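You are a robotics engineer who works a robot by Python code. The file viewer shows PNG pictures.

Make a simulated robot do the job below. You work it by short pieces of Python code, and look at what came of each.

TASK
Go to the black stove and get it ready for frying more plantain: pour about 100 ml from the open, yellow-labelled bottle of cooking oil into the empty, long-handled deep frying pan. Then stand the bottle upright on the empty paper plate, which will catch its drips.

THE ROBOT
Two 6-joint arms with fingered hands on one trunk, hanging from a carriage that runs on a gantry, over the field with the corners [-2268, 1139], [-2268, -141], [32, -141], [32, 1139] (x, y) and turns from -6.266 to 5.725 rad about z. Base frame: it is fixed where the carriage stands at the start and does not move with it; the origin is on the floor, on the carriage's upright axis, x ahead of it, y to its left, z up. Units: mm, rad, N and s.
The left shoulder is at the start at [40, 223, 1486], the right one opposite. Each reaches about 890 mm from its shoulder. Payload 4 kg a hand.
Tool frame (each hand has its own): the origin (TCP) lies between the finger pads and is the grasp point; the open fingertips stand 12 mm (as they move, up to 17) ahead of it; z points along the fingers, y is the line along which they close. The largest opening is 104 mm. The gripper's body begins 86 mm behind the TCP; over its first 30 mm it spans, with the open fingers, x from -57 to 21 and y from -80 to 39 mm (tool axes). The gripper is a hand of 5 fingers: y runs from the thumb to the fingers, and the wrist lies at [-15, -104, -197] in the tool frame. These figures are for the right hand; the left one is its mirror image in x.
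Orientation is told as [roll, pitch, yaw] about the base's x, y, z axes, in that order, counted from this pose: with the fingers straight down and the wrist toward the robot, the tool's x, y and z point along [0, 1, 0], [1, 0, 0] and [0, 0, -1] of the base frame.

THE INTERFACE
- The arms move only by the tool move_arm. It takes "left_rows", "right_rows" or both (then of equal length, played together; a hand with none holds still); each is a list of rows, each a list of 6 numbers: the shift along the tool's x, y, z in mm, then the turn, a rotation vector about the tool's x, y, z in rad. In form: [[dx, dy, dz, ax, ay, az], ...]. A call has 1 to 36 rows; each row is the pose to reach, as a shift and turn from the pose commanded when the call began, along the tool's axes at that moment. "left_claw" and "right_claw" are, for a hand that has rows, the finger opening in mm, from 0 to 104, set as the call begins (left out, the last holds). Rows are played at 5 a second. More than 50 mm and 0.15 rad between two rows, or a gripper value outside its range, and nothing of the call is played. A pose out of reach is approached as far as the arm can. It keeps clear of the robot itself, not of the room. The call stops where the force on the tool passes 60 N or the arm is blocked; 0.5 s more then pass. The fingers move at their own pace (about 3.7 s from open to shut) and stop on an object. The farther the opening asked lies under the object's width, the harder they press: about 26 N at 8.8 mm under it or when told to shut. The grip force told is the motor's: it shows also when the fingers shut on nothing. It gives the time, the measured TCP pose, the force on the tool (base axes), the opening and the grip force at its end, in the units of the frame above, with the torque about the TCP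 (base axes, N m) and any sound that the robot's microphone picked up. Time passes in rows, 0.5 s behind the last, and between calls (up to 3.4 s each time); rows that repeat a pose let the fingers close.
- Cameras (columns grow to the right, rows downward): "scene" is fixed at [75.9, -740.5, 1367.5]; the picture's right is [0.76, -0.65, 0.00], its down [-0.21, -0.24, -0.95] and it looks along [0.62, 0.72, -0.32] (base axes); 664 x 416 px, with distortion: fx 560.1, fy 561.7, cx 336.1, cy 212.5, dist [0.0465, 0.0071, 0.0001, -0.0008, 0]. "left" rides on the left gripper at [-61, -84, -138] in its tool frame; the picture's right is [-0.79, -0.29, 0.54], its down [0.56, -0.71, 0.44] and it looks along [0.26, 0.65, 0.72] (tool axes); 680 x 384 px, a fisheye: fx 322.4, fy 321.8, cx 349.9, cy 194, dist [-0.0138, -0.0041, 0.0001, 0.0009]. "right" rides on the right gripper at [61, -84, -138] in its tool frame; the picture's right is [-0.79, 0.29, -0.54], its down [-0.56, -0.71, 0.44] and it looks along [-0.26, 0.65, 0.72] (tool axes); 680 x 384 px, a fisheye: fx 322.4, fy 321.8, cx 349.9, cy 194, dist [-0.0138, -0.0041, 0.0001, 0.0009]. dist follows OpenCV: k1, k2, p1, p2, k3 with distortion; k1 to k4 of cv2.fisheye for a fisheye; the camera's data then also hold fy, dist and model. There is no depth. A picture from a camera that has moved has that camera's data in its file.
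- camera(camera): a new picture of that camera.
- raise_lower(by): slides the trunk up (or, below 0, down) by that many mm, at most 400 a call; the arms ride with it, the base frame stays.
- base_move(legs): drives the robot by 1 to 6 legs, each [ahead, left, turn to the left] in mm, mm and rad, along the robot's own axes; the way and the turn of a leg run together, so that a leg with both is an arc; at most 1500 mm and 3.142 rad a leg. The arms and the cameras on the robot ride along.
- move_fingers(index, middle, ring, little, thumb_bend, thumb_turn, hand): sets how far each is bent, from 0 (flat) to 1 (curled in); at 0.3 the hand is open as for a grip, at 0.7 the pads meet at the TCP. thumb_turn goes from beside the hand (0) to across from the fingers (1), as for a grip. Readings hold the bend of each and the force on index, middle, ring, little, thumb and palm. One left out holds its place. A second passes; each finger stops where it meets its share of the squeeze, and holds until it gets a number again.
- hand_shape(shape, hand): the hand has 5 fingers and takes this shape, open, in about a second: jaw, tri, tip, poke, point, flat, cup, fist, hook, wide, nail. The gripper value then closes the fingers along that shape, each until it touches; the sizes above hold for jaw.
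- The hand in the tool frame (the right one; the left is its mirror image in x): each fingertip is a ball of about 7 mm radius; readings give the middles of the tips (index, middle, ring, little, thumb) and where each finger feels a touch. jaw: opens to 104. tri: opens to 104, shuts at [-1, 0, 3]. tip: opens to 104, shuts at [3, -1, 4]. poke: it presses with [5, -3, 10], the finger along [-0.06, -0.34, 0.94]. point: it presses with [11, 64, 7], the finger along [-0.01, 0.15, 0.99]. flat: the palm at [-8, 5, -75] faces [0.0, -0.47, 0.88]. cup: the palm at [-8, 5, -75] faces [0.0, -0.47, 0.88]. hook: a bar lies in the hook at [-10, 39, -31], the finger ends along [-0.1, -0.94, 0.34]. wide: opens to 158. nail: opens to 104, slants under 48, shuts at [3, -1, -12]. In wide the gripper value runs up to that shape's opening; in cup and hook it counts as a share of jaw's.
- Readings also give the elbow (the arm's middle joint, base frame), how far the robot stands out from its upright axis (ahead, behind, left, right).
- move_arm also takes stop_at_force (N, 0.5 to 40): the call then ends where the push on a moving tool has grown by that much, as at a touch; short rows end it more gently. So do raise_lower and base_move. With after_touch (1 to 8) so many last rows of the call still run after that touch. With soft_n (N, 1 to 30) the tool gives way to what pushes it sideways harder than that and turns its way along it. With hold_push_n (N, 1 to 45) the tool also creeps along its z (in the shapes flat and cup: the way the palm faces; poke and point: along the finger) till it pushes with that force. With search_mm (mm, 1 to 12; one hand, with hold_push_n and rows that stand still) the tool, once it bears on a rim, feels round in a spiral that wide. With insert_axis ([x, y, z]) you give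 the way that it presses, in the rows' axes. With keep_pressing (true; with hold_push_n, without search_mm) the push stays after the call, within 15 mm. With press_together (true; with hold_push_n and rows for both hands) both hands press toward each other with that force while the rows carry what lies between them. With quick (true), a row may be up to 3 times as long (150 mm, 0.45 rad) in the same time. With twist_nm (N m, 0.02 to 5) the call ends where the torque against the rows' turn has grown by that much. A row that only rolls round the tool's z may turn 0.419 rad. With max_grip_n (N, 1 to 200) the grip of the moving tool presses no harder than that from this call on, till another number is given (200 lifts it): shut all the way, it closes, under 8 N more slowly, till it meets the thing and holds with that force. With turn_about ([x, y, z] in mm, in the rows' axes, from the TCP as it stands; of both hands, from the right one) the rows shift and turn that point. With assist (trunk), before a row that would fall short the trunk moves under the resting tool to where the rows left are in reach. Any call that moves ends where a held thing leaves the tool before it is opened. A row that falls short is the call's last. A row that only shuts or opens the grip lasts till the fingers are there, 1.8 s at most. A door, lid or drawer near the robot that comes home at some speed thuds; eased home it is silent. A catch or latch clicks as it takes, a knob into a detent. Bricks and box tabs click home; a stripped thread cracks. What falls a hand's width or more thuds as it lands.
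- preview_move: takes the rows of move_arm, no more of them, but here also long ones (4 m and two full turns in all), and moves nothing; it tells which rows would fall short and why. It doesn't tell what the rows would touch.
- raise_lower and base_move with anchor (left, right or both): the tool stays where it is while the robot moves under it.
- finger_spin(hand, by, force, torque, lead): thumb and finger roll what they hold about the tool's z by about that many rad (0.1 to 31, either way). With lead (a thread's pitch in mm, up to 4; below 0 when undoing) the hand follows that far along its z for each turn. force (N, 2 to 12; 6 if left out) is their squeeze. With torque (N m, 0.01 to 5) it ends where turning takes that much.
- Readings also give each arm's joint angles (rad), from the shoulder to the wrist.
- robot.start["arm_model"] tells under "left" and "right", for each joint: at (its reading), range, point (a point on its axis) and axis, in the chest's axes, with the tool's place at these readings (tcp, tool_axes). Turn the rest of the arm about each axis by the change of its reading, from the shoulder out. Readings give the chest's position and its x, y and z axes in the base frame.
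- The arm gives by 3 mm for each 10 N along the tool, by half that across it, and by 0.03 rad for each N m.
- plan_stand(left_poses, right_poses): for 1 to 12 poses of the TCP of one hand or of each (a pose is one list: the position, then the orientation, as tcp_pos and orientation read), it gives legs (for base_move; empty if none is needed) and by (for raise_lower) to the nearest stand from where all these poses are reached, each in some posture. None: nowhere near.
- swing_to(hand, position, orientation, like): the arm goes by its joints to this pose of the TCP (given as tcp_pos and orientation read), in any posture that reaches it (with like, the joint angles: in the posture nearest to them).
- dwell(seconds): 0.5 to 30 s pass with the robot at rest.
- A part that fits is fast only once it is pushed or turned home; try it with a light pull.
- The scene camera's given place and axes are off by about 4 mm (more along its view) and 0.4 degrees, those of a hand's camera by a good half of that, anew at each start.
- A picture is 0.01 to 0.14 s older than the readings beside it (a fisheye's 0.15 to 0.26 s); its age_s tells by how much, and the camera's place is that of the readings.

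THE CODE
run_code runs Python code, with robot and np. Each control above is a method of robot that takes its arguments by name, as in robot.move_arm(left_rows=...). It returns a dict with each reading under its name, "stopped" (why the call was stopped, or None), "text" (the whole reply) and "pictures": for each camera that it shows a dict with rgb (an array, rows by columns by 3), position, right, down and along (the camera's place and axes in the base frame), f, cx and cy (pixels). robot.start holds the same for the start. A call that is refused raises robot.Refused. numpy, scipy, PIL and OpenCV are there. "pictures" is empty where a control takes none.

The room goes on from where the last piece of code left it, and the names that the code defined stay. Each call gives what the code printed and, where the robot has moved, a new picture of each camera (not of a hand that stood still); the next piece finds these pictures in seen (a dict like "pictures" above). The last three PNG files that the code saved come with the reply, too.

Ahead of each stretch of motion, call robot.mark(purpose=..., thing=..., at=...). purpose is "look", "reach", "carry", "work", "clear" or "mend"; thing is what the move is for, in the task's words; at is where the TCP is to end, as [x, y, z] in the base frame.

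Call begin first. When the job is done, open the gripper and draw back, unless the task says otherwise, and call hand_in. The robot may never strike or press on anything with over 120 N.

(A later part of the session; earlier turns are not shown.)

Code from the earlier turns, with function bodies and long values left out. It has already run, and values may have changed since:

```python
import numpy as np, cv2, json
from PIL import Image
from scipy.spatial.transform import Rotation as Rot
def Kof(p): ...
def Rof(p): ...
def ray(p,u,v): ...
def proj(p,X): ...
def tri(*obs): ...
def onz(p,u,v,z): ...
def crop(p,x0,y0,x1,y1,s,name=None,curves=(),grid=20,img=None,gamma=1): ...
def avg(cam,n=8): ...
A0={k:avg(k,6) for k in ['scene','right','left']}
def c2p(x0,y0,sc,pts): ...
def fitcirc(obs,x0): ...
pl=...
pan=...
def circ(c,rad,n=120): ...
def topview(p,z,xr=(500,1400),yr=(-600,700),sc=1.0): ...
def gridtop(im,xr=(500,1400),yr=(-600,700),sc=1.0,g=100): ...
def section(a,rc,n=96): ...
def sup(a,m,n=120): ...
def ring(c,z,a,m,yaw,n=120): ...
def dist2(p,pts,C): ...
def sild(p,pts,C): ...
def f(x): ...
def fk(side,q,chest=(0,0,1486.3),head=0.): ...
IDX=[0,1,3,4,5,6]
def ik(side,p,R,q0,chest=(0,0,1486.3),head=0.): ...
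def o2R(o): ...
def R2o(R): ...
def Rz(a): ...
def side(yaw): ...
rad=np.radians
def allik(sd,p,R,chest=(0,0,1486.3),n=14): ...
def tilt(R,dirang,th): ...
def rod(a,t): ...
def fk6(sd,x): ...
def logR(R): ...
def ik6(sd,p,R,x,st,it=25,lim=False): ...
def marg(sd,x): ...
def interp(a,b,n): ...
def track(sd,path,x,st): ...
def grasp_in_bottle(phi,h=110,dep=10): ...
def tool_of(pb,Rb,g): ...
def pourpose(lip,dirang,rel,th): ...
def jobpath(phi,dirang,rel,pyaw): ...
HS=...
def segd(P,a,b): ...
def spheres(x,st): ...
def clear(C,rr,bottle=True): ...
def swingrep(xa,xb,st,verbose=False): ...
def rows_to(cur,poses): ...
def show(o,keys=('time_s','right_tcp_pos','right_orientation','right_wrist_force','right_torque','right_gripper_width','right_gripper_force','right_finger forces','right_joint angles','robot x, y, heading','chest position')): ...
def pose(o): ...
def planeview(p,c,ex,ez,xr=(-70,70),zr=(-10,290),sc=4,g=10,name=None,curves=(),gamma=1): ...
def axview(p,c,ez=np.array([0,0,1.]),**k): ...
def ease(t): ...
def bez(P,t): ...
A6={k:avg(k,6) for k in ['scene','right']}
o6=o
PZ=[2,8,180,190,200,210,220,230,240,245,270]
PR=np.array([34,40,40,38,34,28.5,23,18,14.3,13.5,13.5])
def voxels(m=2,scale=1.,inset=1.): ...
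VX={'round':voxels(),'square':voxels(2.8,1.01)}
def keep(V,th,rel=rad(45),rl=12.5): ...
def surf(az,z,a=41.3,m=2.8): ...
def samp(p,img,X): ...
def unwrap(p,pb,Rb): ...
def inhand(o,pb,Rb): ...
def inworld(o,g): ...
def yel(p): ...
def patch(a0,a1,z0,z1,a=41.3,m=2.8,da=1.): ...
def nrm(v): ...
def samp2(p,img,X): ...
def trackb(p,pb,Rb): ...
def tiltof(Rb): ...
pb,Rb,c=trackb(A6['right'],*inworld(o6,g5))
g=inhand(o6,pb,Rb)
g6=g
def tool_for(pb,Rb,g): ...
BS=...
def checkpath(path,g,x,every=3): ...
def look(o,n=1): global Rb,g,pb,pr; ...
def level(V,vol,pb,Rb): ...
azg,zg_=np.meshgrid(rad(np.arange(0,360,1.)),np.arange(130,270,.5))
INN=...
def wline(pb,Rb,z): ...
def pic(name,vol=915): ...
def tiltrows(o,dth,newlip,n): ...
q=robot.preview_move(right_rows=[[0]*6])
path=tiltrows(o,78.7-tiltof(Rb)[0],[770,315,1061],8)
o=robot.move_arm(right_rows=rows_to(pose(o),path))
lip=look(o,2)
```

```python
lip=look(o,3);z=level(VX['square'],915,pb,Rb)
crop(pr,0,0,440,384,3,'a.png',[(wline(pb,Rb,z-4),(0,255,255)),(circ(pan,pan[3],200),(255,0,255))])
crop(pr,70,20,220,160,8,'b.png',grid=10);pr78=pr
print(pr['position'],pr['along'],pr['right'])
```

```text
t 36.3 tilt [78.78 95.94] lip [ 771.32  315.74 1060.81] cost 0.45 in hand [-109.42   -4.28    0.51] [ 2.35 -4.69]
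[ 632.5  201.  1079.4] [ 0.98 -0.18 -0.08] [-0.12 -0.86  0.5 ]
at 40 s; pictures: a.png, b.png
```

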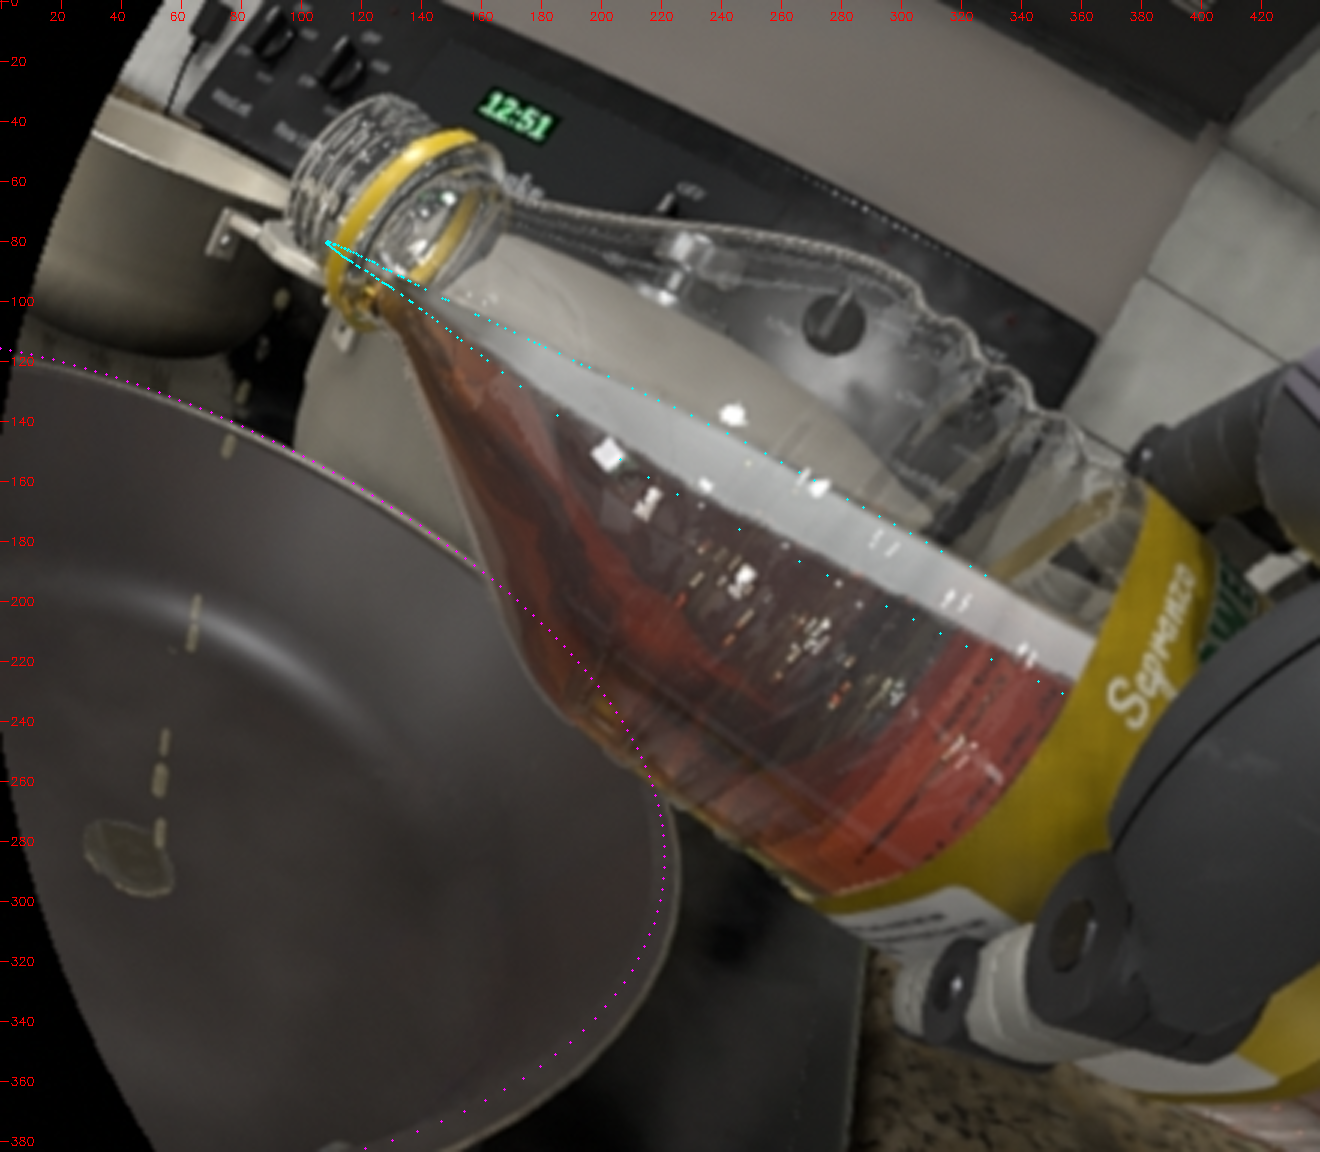

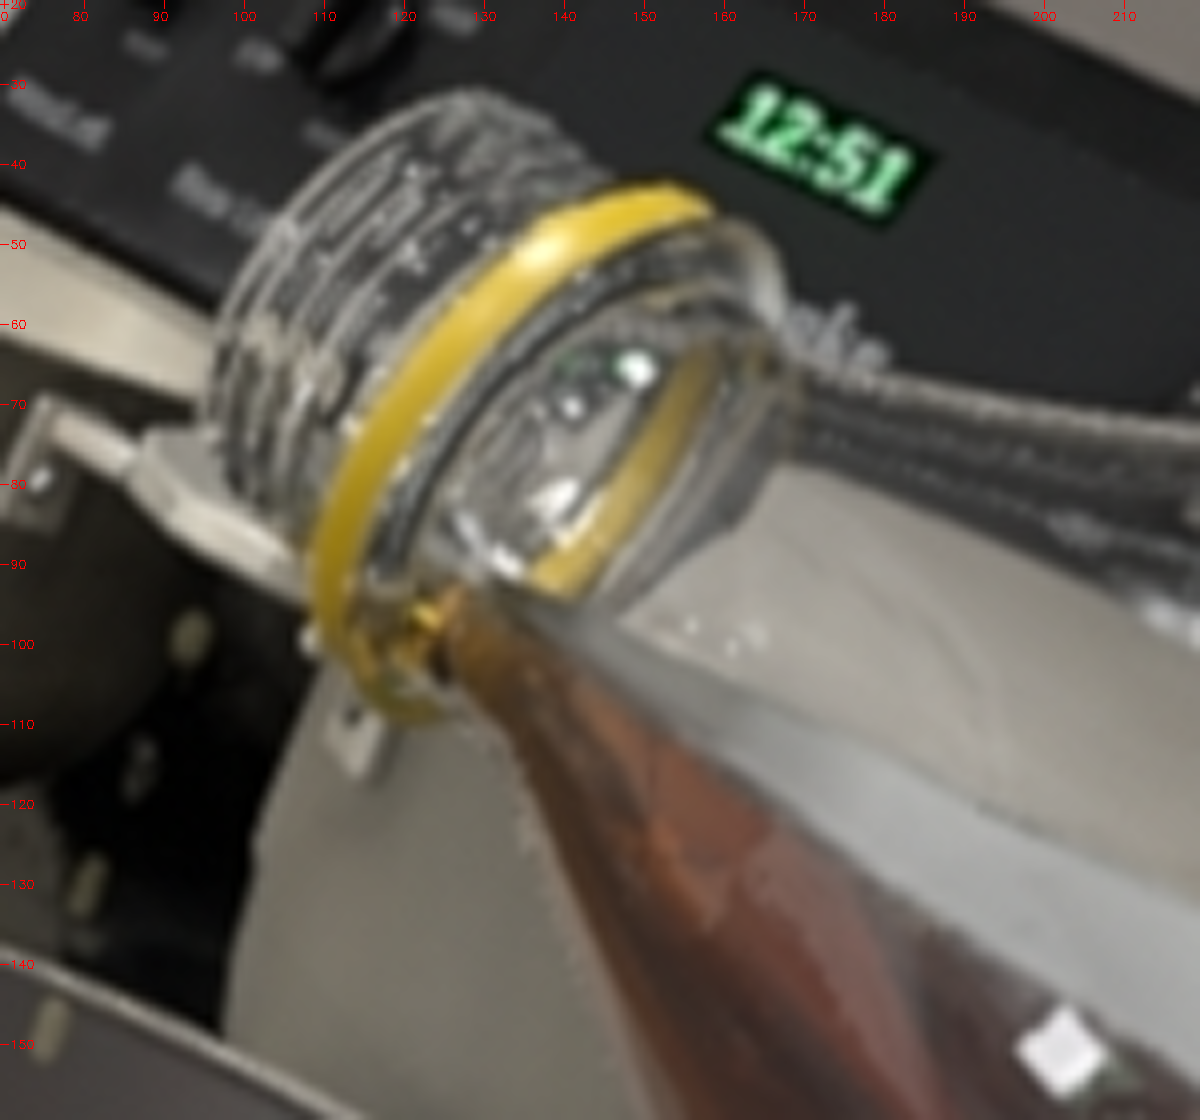

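```python
path=tiltrows(o,2.6,[771,316,1055],4)
o=robot.move_arm(right_rows=rows_to(pose(o),path));show(o)
LOG=[(o['time_s'],o['pictures']['right'],None)]
lip=look(o,1)
def hold(sec):
    global o
    o=robot.dwell(seconds=sec);p=robot.camera(camera='right')['pictures']['right'];LOG.append((o['time_s'],p,o['right_mean force'][2]));print(o['time_s'],o['right_mean force'],o['right_gripper_width'],o['right_orientation'])
for i in range(3): hold(2)
lip=look(o,1)
def sheet(L,name):
    ims=[]
    for t,p,fz in L:
        a=crop(p,0,20,240,384,1.6,grid=0);cv2.putText(a,'%.1f'%t,(5,20),0,.7,(255,255,0),2)
        b=gridtop(topview(p,922,(650,900),(210,466),1.5),(650,900),(210,466),1.5,50);b=(255*(b/255.)**.6).astype(np.uint8)
        ims.append(np.vstack([a,b[:,:a.shape[1]]]))
    Image.fromarray(np.hstack(ims)).save(name)
sheet(LOG,'a.png')
```

```text
stopped: None {'time_s': 43.8, 'right_tcp_pos': [795.0, 155.1, 1035.6], 'right_orientation': [0.083, -0.789, 0.015], 'right_wrist_force': [0.3, 0.0, -7.8], 'right_torque': [0.07, -0.07, 0.0], 'right_gripper_width': 69.7, 'right_gripper_force': 24.0, 'right_finger forces': [8.6, 7.8, 2.6, 3.2, 28.0, 0.1], 'right_joint angles': [0.604, -0.066, 0.0, 1.22, 2.265, 0.552, -2.286], 'robot x, y, heading': [-3.8, 3.1, 0.454], 'chest position': [-1.0, 0.7, 1361.4]}
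Traceback (most recent call last):
  File "code24", line 4, in <module>
    LOG=[(o['time_s'],o['pictures']['right'],None)]
                      ~~~~~~~~~~~~~^^^^^^^^^
KeyError: 'right'
at 44 s; pictures: scene, right
```

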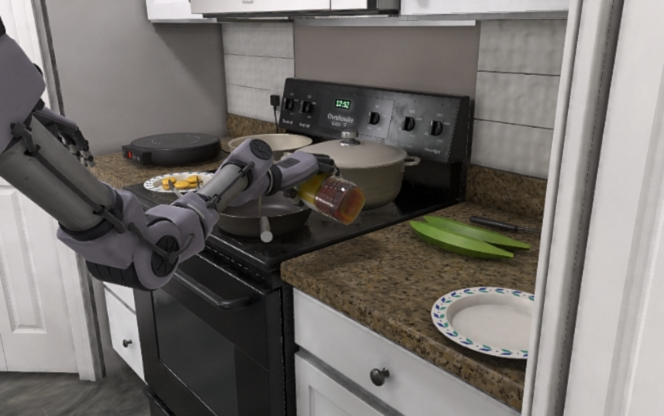

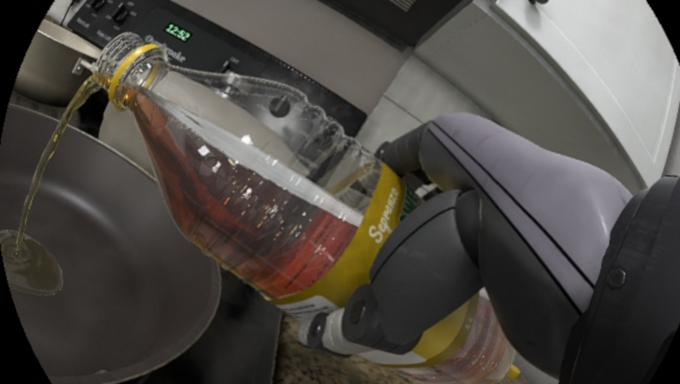

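```python
LOG=[(44.,seen['right'],None)]
p=robot.camera(camera='right')['pictures']['right'];LOG.append((47.,p,None))
def hold(sec):
    global o
    o=robot.dwell(seconds=sec);p=robot.camera(camera='right')['pictures']['right'];LOG.append((o['time_s'],p,o['right_mean force'][2]));print(o['time_s'],o['right_mean force'],o['right_gripper_width'],o['right_orientation'])
hold(3)
lip=look(o,1)
if o['right_mean force'][2]>-7.45:
    o=robot.move_arm(right_rows=rows_to(pose(o),tiltrows(o,-7,lip+[0,-1,18],4)));show(o)
def sheet(L,name):
    ims=[]
    for t,p,fz in L:
        a=crop(p,0,20,240,384,1.6,grid=0);cv2.putText(a,'%.1f'%t,(5,20),0,.7,(255,255,0),2)
        b=gridtop(topview(p,922,(650,900),(210,466),1.5),(650,900),(210,466),1.5,50);b=(255*(b/255.)**.6).astype(np.uint8)
        ims.append(np.vstack([a,b[:,:a.shape[1]]]))
    Image.fromarray(np.hstack(ims)).save(name)
sheet([(40,pr78,None)]+LOG,'a.png')
```

```text
50.4 [-0.09, 0.11, -7.79] 69.4 [0.083, -0.789, 0.015]
t 50.4 tilt [81.74 95.96] lip [ 770.73  315.96 1053.68] cost 0.51 in hand [-107.07   -4.39   -1.45] [ 2.29 -4.67]
at 51 s; pictures: scene, a.png
```

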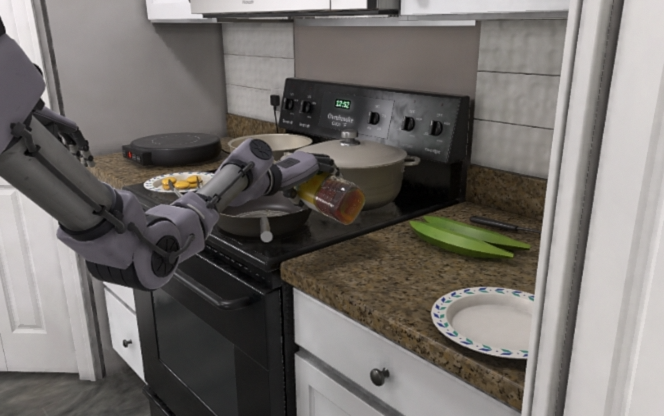

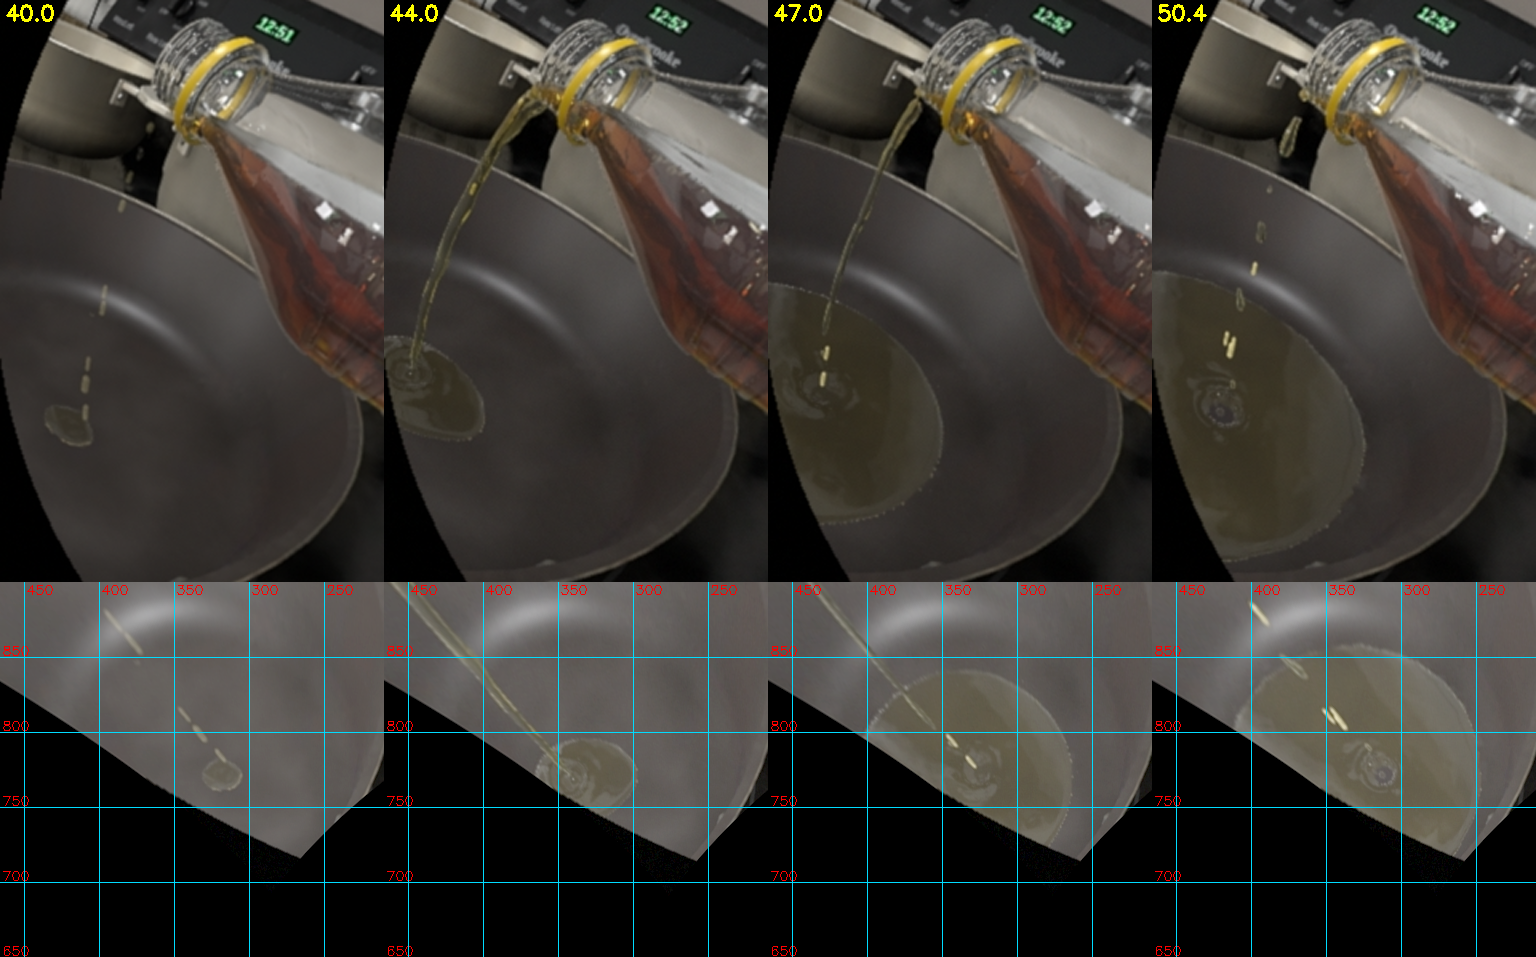

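```python
p=robot.camera(camera='right')['pictures']['right'];LOG.append((53.8,p,None))
hold(5)
lip=look(o,1)
if o['right_mean force'][2]>-7.5:
    o=robot.move_arm(right_rows=rows_to(pose(o),tiltrows(o,-7,lip+[0,-1,18],4)));show(o)
sheet(LOG[-4:],'a.png')
```

```text
59.2 [0.08, 0.06, -7.6] 69.4 [0.083, -0.789, 0.015]
t 59.2 tilt [81.74 95.97] lip [ 770.71  315.96 1053.8 ] cost 0.47 in hand [-107.06   -4.37   -1.48] [ 2.28 -4.67]
at 59 s; pictures: scene, a.png
```

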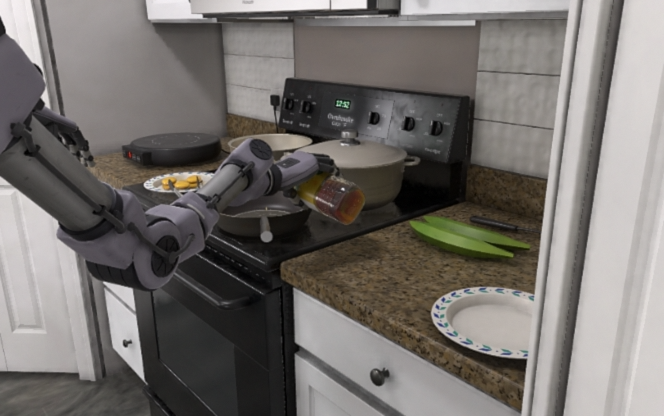

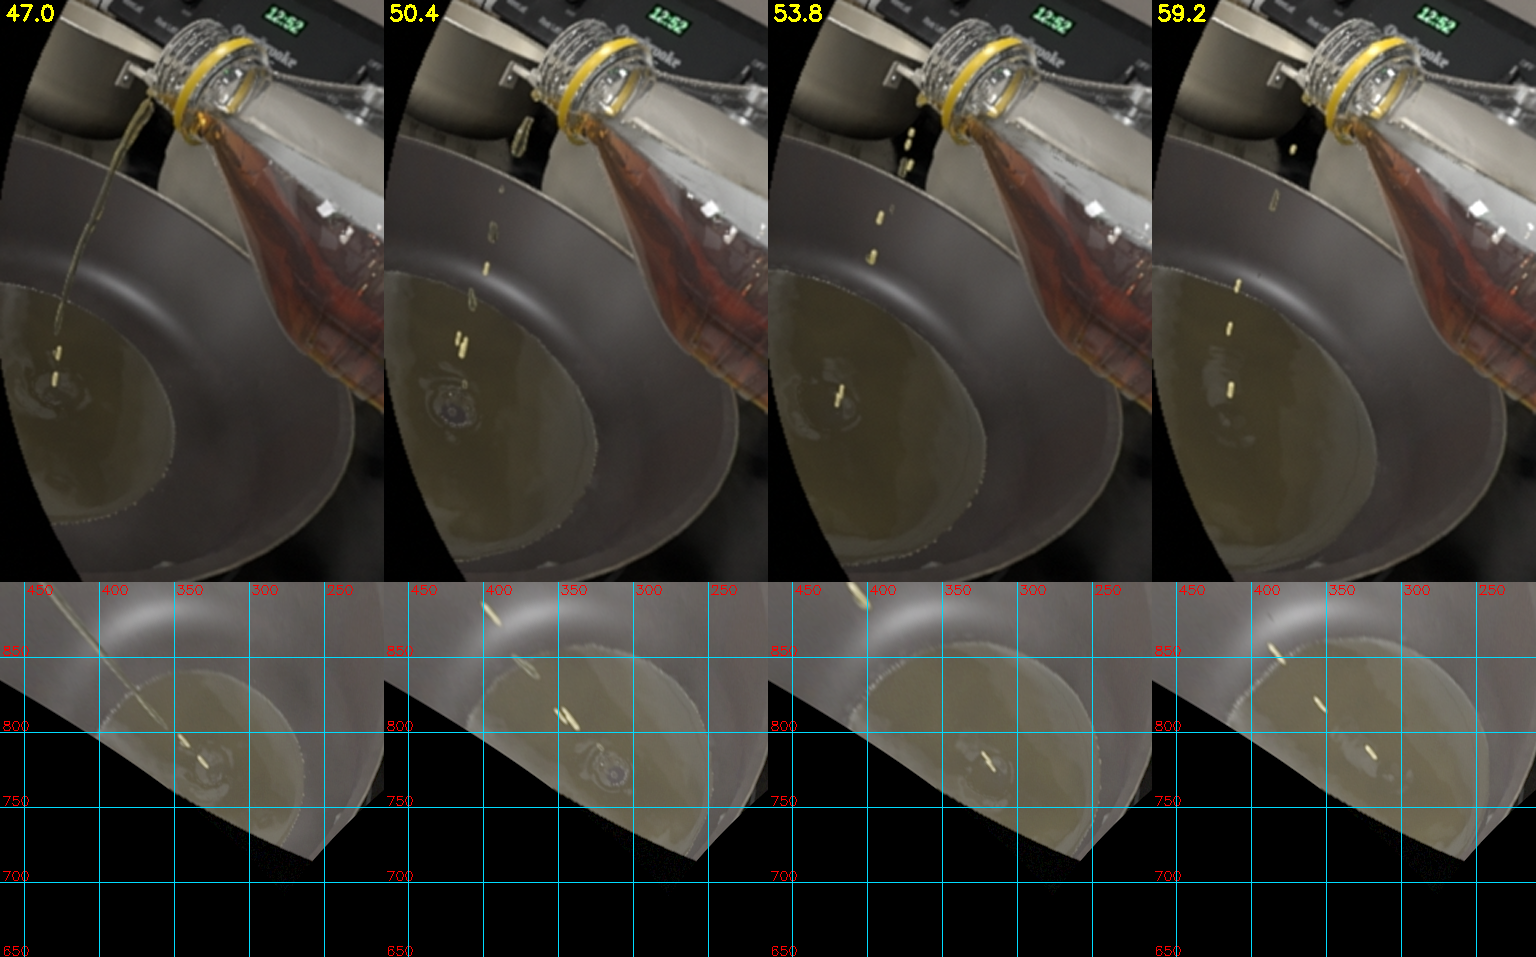

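```python
cur=pose(o)
path=tiltrows(o,-20,lip+[0,-6,54],7)
checkpath(path,g,np.array(o['right_joint angles'])[IDX],3)
o=robot.move_arm(right_rows=rows_to(cur,path));show(o)
lip=look(o,1);prback=pr
cur=pose(o)
end=tool_for(np.array([750,-90,985.]),Rz(rad(26)),g)
v=Rot.from_matrix(cur[1].T@end[1]).as_rotvec();mid=(cur[0]+end[0])/2+[5,0,35]
path=[(bez([cur[0],mid,end[0]],ease(t)),cur[1]@Rot.from_rotvec(v*(1-(1-ease(t))**1.6)).as_matrix()) for t in np.linspace(0,1,21)[1:]]
checkpath(path,g,np.array(o['right_joint angles'])[IDX])
ok=min(min(clear(BS@(R@g[1]).T+p+R@g[0],0,False).values()) for p,R in path),min(min(clear(HS[:,:3]@R.T+p,HS[:,3],False).values()) for p,R in path);print(ok)
if min(ok)>15:
    robot.mark(purpose='carry',thing='oil bottle to the empty paper plate',at=[795,-306,1022])
    o=robot.move_arm(right_rows=rows_to(cur,path));show(o)
    o=robot.dwell(seconds=3);print(o['right_mean force'])
    lip=look(o,4);A7={'right':pr,'scene':avg('scene',4)};o7=o
    pb6,Rb6=inworld(o6,g6)
    im=np.hstack([unwrap(A6['right'],pb6,Rb6),unwrap(pr,pb,Rb)])
    for z in range(50,185,10):
        for x_ in (0,680): cv2.putText(im,'-'+str(z),(x_,(185-z)*5+4),0,.4,(255,0,0),1)
    Image.fromarray(im).save('a.png')
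    Image.fromarray(np.hstack([axview(A6['scene'],pb6),axview(A7['scene'],pb),axview(pr,pb)])).save('b.png')
```

```text
margin 0.33578851329167264 64.2215559319668
0 [ 795.  155. 1036.] tilt 81 mouth [ 771.  314. 1069.] [ 0.6  -0.07  1.22  2.27  0.55 -2.27] [406, 44, 41, 66] [457, 50, 25, 66]
3 [ 794.  159. 1035.] tilt 70 mouth [ 771.  308. 1098.] [ 0.59 -0.05  1.22  2.32  0.52 -2.11] [401, 40, 31, 67] [458, 56, 30, 49]
6 [ 793.  165. 1035.] tilt 62 mouth [ 771.  304. 1119.] [ 0.59 -0.04  1.21  2.34  0.5  -1.98] [399, 36, 21, 70] [465, 59, 30, 40]
6 [ 793.  165. 1035.] tilt 62 mouth [ 771.  304. 1119.] [ 0.59 -0.04  1.21  2.34  0.5  -1.98] [399, 36, 21, 70] [465, 59, 30, 40]
stopped: None {'time_s': 64.8, 'right_tcp_pos': [791.8, 166.2, 1035.5], 'right_orientation': [0.55, -0.703, -0.302], 'right_wrist_force': [0.9, 0.3, -6.7], 'right_torque': [0.17, -0.02, 0.0], 'right_gripper_width': 69.4, 'right_gripper_force': 23.8, 'right_finger forces': [9.1, 7.9, 2.8, 2.9, 27.3, 0.0], 'right_joint angles': [0.585, -0.042, 0.0, 1.216, 2.337, 0.494, -1.977], 'robot x, y, heading': [-3.8, 3.1, 0.454], 'chest position': [-0.9, 0.7, 1361.4]}
t 64.8 tilt [61.17 96.3 ] lip [ 769.51  309.09 1108.62] cost 0.46 in hand [-108.5    -4.38    0.02] [ 2.53 -5.  ]
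margin 0.3589754530660467 64.24048296253243
0 [ 792.  164. 1036.] tilt 60 mouth [ 771.  300. 1122.] [ 0.58 -0.04  1.23  2.34  0.49 -1.96] [400, 36, 22, 71] [463, 60, 32, 39]
3 [ 789.  140. 1048.] tilt 51 mouth [ 774.  262. 1154.] [ 0.52 -0.02  1.32  2.31  0.52 -1.78] [393, 33, 43, 85] [442, 78, 56, 40]
6 [ 784.   95. 1066.] tilt 36 mouth [ 776.  186. 1200.] [ 0.44  0.03  1.46  2.26  0.58 -1.45] [379, 37, 83, 110] [410, 98, 100, 44]
9 [ 778.   40. 1082.] tilt 20 mouth [ 772.   91. 1236.] [ 0.37  0.1   1.58  2.25  0.67 -1.13] [358, 53, 134, 131] [374, 114, 150, 54]
12 [ 770.  -15. 1091.] tilt 8 mouth [ 764.    3. 1252.] [ 0.3   0.19  1.68  2.29  0.76 -0.88] [310, 79, 186, 125] [338, 128, 193, 64]
15 [ 763.  -59. 1094.] tilt 2 mouth [ 755.  -59. 1256.] [ 0.24  0.29  1.75  2.35  0.82 -0.73] [271, 106, 228, 120] [304, 146, 228, 69]
18 [ 759.  -84. 1093.] tilt 0 mouth [ 750.  -88. 1255.] [ 0.2   0.35  1.78  2.39  0.84 -0.67] [248, 124, 250, 118] [283, 160, 249, 70]
code18:19: RuntimeWarning: invalid value encountered in arccos
  def tiltof(Rb): return np.degrees(np.arccos(Rb[2,2])),np.degrees(np.arctan2(Rb[1,2],Rb[0,2]))
19 [ 758.  -86. 1093.] tilt nan mouth [ 750.  -90. 1255.] [ 0.2   0.36  1.78  2.39  0.85 -0.67] [246, 126, 252, 118] [281, 162, 251, 70]
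(32, 22)
stopped: None {'time_s': 69.4, 'right_tcp_pos': [759.3, -84.0, 1095.7], 'right_orientation': [1.48, -0.048, -1.134], 'right_wrist_force': [0.1, -0.7, -7.1], 'right_torque': [0.01, -0.04, 0.03], 'right_gripper_width': 68.3, 'right_gripper_force': 23.7, 'right_finger forces': [9.9, 9.1, 3.4, 4.2, 26.5, 0.0], 'right_joint angles': [0.199, 0.356, 0.0, 1.782, 2.391, 0.852, -0.675], 'robot x, y, heading': [-3.8, 3.1, 0.454], 'chest position': [-0.9, 0.9, 1361.4]}
[-0.16, -0.06, -7.49]
t 72.4 tilt [ 0.44 80.56] lip [ 752.66  -77.8  1255.65] cost 0.51 in hand [-110.47   -1.67   -1.42] [ 2.38 -4.94]
at 72 s; pictures: scene, right, a.png, b.png
```

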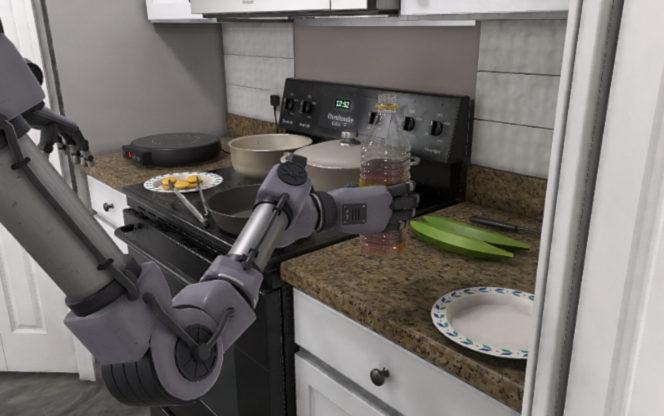

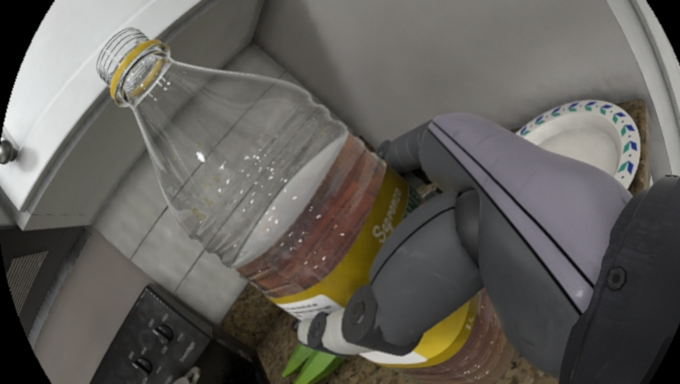

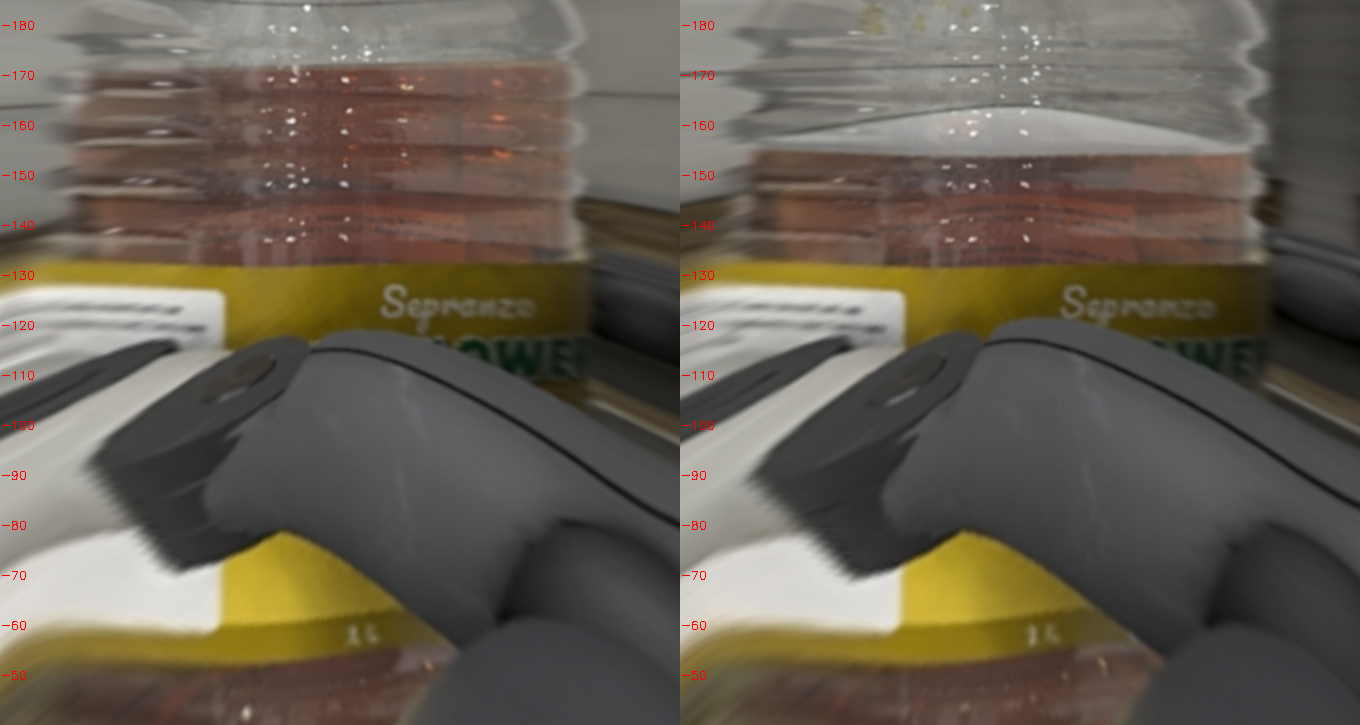

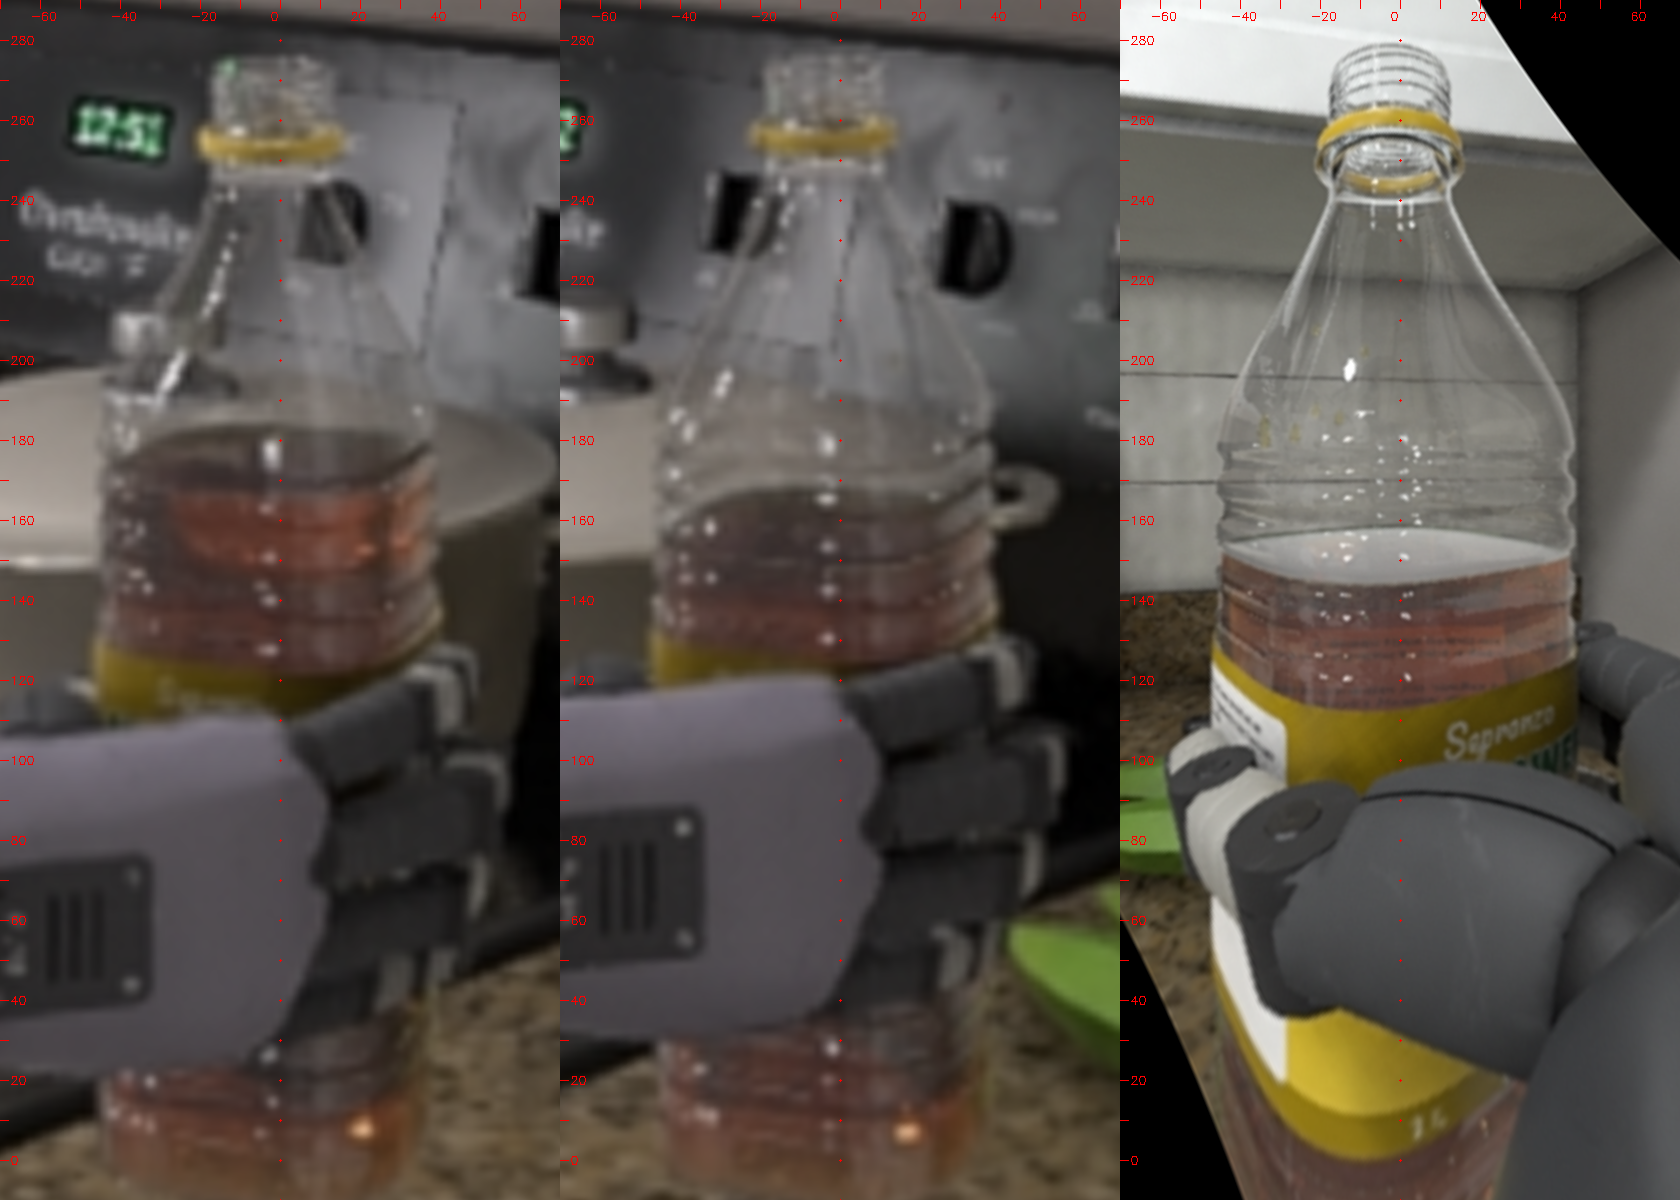

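```python
def tiltof(Rb): return np.degrees(np.arccos(min(1,Rb[2,2]))),np.degrees(np.arctan2(Rb[1,2],Rb[0,2]))
xr,yr=(600,950),(-480,-160)
ims=[]
for p in (A0['right'],A6['right'],A7['right']):
    im=gridtop(topview(p,930,xr,yr,1.7),xr,yr,1.7,50);cv2.circle(im,(int((yr[1]-pl[1])*1.7),int((xr[1]-pl[0])*1.7)),int(pl[3]*1.7),(255,0,255),1);ims.append(im)
Image.fromarray(np.hstack(ims)).save('a.png')
vert=lambda x,y:np.c_[np.full(40,x),np.full(40,y),np.linspace(900,1300,40)]
crop(A6['right'],380,0,680,260,4,'b.png',[(vert(660,-420),(255,0,0)),(vert(660,-435),(0,255,0)),(np.c_[np.linspace(660,1290,60),np.full(60,-425),np.full(60,912)],(0,255,255))])
cur=pose(o)
for yw in (0,6):
    over=tool_for(np.array([786,-304,945.]),Rz(rad(yw)),g);dn=tool_for(np.array([786,-304,912.]),Rz(rad(yw)),g)
    pp=interp(cur,over,6)+interp(over,dn,2)+interp(dn,(dn[0]+[-170,0,10],dn[1]),6)
    checkpath(pp,g,np.array(o['right_joint angles'])[IDX],2)
```

```text
margin 0.4935209734418313 93.54129009686262
0 [ 765. -120. 1089.] tilt 0 mouth [ 756. -126. 1249.] [ 0.19  0.4   1.76  2.37  0.9  -0.61] [213, 135, 279, 114] [244, 194, 288, 63]
2 [ 778. -193. 1075.] tilt 0 mouth [ 768. -197. 1235.] [ 0.19  0.49  1.68  2.33  0.99 -0.47] [145, 160, 341, 100] [175, 259, 360, 50]
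4 [ 791. -265. 1062.] tilt 0 mouth [ 780. -268. 1222.] [ 0.21  0.56  1.56  2.3   1.05 -0.35] [78, 193, 368, 86] [105, 327, 432, 36]
6 [ 797. -301. 1038.] tilt 0 mouth [ 786. -304. 1199.] [ 0.23  0.57  1.44  2.25  1.04 -0.25] [45, 209, 380, 63] [70, 361, 467, 13]
8 [ 769. -301. 1024.] tilt 0 mouth [ 758. -304. 1184.] [ 0.14  0.57  1.52  2.24  1.08 -0.22] [45, 210, 388, 48] [70, 350, 467, 0]
10 [ 712. -301. 1027.] tilt 0 mouth [ 701. -304. 1187.] [-0.04  0.61  1.74  2.27  1.21 -0.21] [44, 223, 411, 52] [69, 334, 471, 1]
12 [ 655. -301. 1030.] tilt 0 mouth [ 644. -304. 1190.] [-0.2   0.65  1.93  2.28  1.33 -0.19] [45, 247, 438, 57] [70, 325, 479, 5]
13 [ 627. -301. 1032.] tilt 0 mouth [ 616. -304. 1192.] [-0.28  0.67  2.02  2.27  1.38 -0.17] [55, 262, 453, 71] [76, 324, 485, 6]
margin 0.47649049853906345 92.87337034882253
0 [ 765. -120. 1089.] tilt 0 mouth [ 756. -126. 1249.] [ 0.19  0.41  1.76  2.38  0.89 -0.61] [213, 138, 280, 114] [244, 195, 288, 63]
2 [ 778. -192. 1075.] tilt 0 mouth [ 768. -197. 1235.] [ 0.17  0.53  1.69  2.37  0.94 -0.46] [144, 171, 341, 100] [174, 260, 360, 50]
4 [ 790. -264. 1062.] tilt 0 mouth [ 780. -268. 1222.] [ 0.17  0.62  1.58  2.37  0.97 -0.33] [76, 210, 387, 86] [104, 327, 431, 36]
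6 [ 797. -300. 1038.] tilt 0 mouth [ 786. -304. 1199.] [ 0.18  0.62  1.47  2.31  0.95 -0.24] [42, 229, 403, 63] [70, 361, 467, 13]
8 [ 768. -300. 1024.] tilt 0 mouth [ 758. -304. 1184.] [ 0.09  0.63  1.55  2.29  0.99 -0.2 ] [42, 231, 410, 48] [69, 351, 467, 0]
10 [ 712. -300. 1027.] tilt 0 mouth [ 701. -304. 1187.] [-0.09  0.68  1.76  2.33  1.13 -0.17] [41, 246, 433, 52] [69, 335, 470, 1]
12 [ 655. -300. 1030.] tilt 0 mouth [ 644. -304. 1190.] [-0.26  0.73  1.95  2.32  1.25 -0.13] [46, 269, 450, 56] [71, 326, 478, 5]
13 [ 627. -300. 1032.] tilt 0 mouth [ 616. -304. 1192.] [-0.35  0.75  2.04  2.31  1.31 -0.1 ] [53, 284, 457, 68] [78, 324, 484, 6]
at 72 s; pictures: a.png, b.png
```

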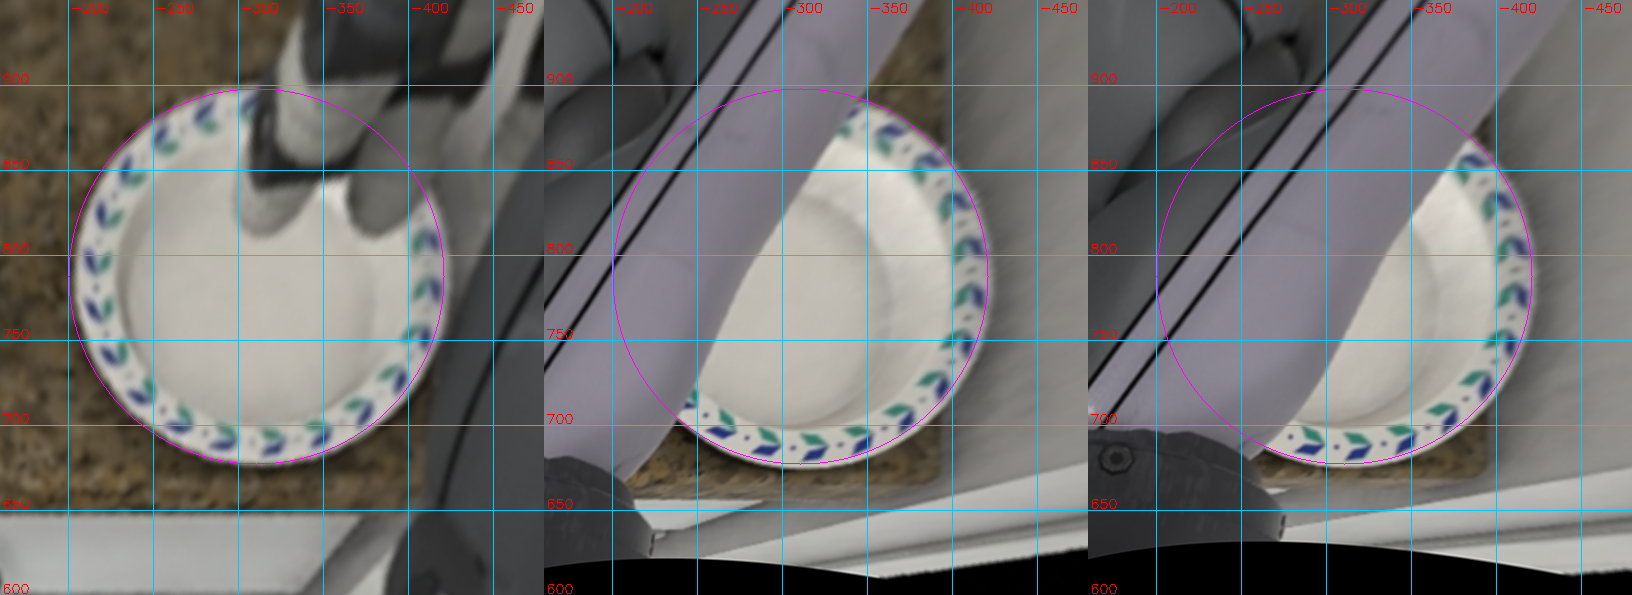

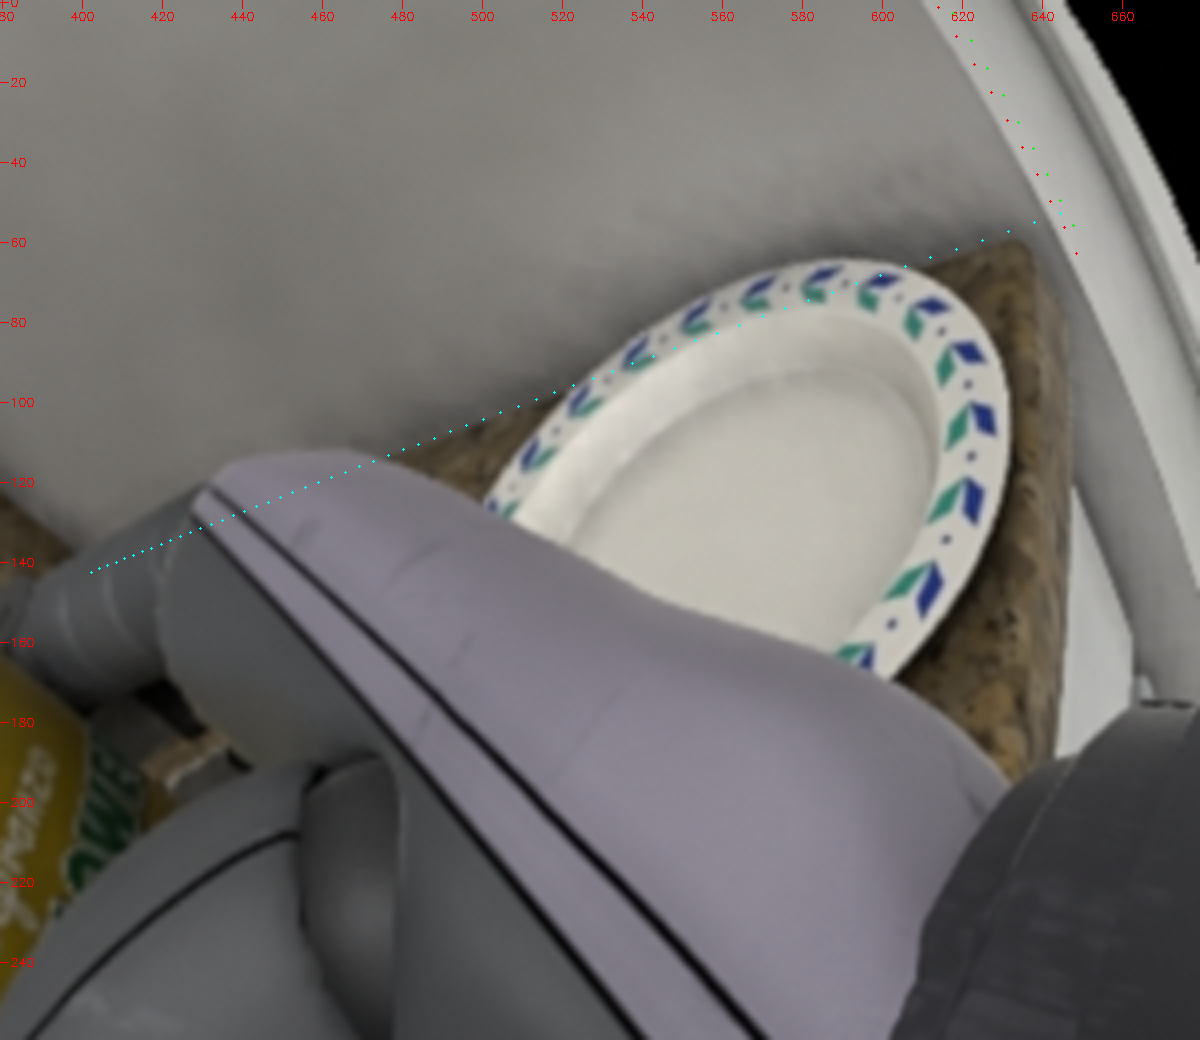

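```python
cur=pose(o)
over=tool_for(np.array([787,-310,927.]),Rz(rad(8)),g)
v=Rot.from_matrix(cur[1].T@over[1]).as_rotvec()
ctrl=[cur[0],np.r_[over[0][:2],cur[0][2]],over[0]+[0,0,45],over[0]]
path=[(bez(ctrl,ease(t)**1.15),cur[1]@Rot.from_rotvec(v*ease(min(1,t*1.2))).as_matrix()) for t in np.linspace(0,1,19)[1:]]
print(min((np.hypot(np.hypot(*((BS@(R@g[1]).T+p+R@g[0])[:,:2]-[787,-313]).T)-100,(BS@(R@g[1]).T+p+R@g[0])[:,2]-930)).min() for p,R in path))
robot.mark(purpose='carry',thing='oil bottle to the empty paper plate',at=list(over[0]-[0,0,13]))
o=robot.move_arm(right_rows=rows_to(cur,path));show(o)
lip=look(o,2);print(pb)
if o['stopped'] is None and tiltof(Rb)[0]<2.5:
    cur=pose(o)
    o=robot.move_arm(right_rows=rows_to(cur,interp(cur,(cur[0]+[0,0,906-pb[2]],cur[1]),10)),stop_at_force=6);show(o)
    lip=look(o,3);print(pb)
    Image.fromarray(np.hstack([axview(avg('scene',3),pb,zr=(-40,290),xr=(-120,120),sc=3),axview(pr,pb,zr=(-40,290),xr=(-120,120),sc=3)])).save('b.png')
```

```text
49.52084488830443
stopped: None {'time_s': 76.3, 'right_tcp_pos': [797.3, -306.3, 1034.3], 'right_orientation': [1.482, -0.038, -1.432], 'right_wrist_force': [-0.4, 0.7, -7.3], 'right_torque': [0.0, -0.07, 0.04], 'right_gripper_width': 66.9, 'right_gripper_force': 20.9, 'right_finger forces': [8.4, 7.8, 2.8, 3.6, 22.6, 0.1], 'right_joint angles': [0.161, 0.656, 0.0, 1.461, 2.334, 0.908, -0.209], 'robot x, y, heading': [-3.8, 3.1, 0.454], 'chest position': [-1.0, 0.9, 1361.4]}
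t 76.3 tilt [  0.14 -45.6 ] lip [ 795.57 -318.56 1196.18] cost 0.58 in hand [-108.63   -2.8    -1.61] [ 2.29 -4.99]
[ 786.36 -309.15  926.21]
stopped: stopped in row 10 (right hand): the force on the tool changed by as much as was asked; the commanded pose now lies on the row's line, as far along as the tool got {'time_s': 78.7, 'right_tcp_pos': [797.4, -306.5, 1020.5], 'right_orientation': [1.482, -0.042, -1.434], 'right_wrist_force': [0.6, 0.3, -3.9], 'right_torque': [-0.1, -0.03, -0.01], 'right_gripper_width': 66.9, 'right_gripper_force': 20.6, 'right_finger forces': [8.1, 7.8, 3.1, 4.3, 23.1, 0.0], 'right_joint angles': [0.166, 0.632, 0.0, 1.422, 2.288, 0.887, -0.183], 'robot x, y, heading': [-3.8, 3.1, 0.454], 'chest position': [-0.6, 0.9, 1361.4]}
t 78.7 tilt [ 0.44 77.14] lip [ 789.95 -296.41 1183.88] cost 0.55 in hand [-107.1    -1.87   -1.66] [ 2.   -4.92]
[ 786.71 -310.6   913.98]
at 79 s; pictures: scene, right, b.png
```

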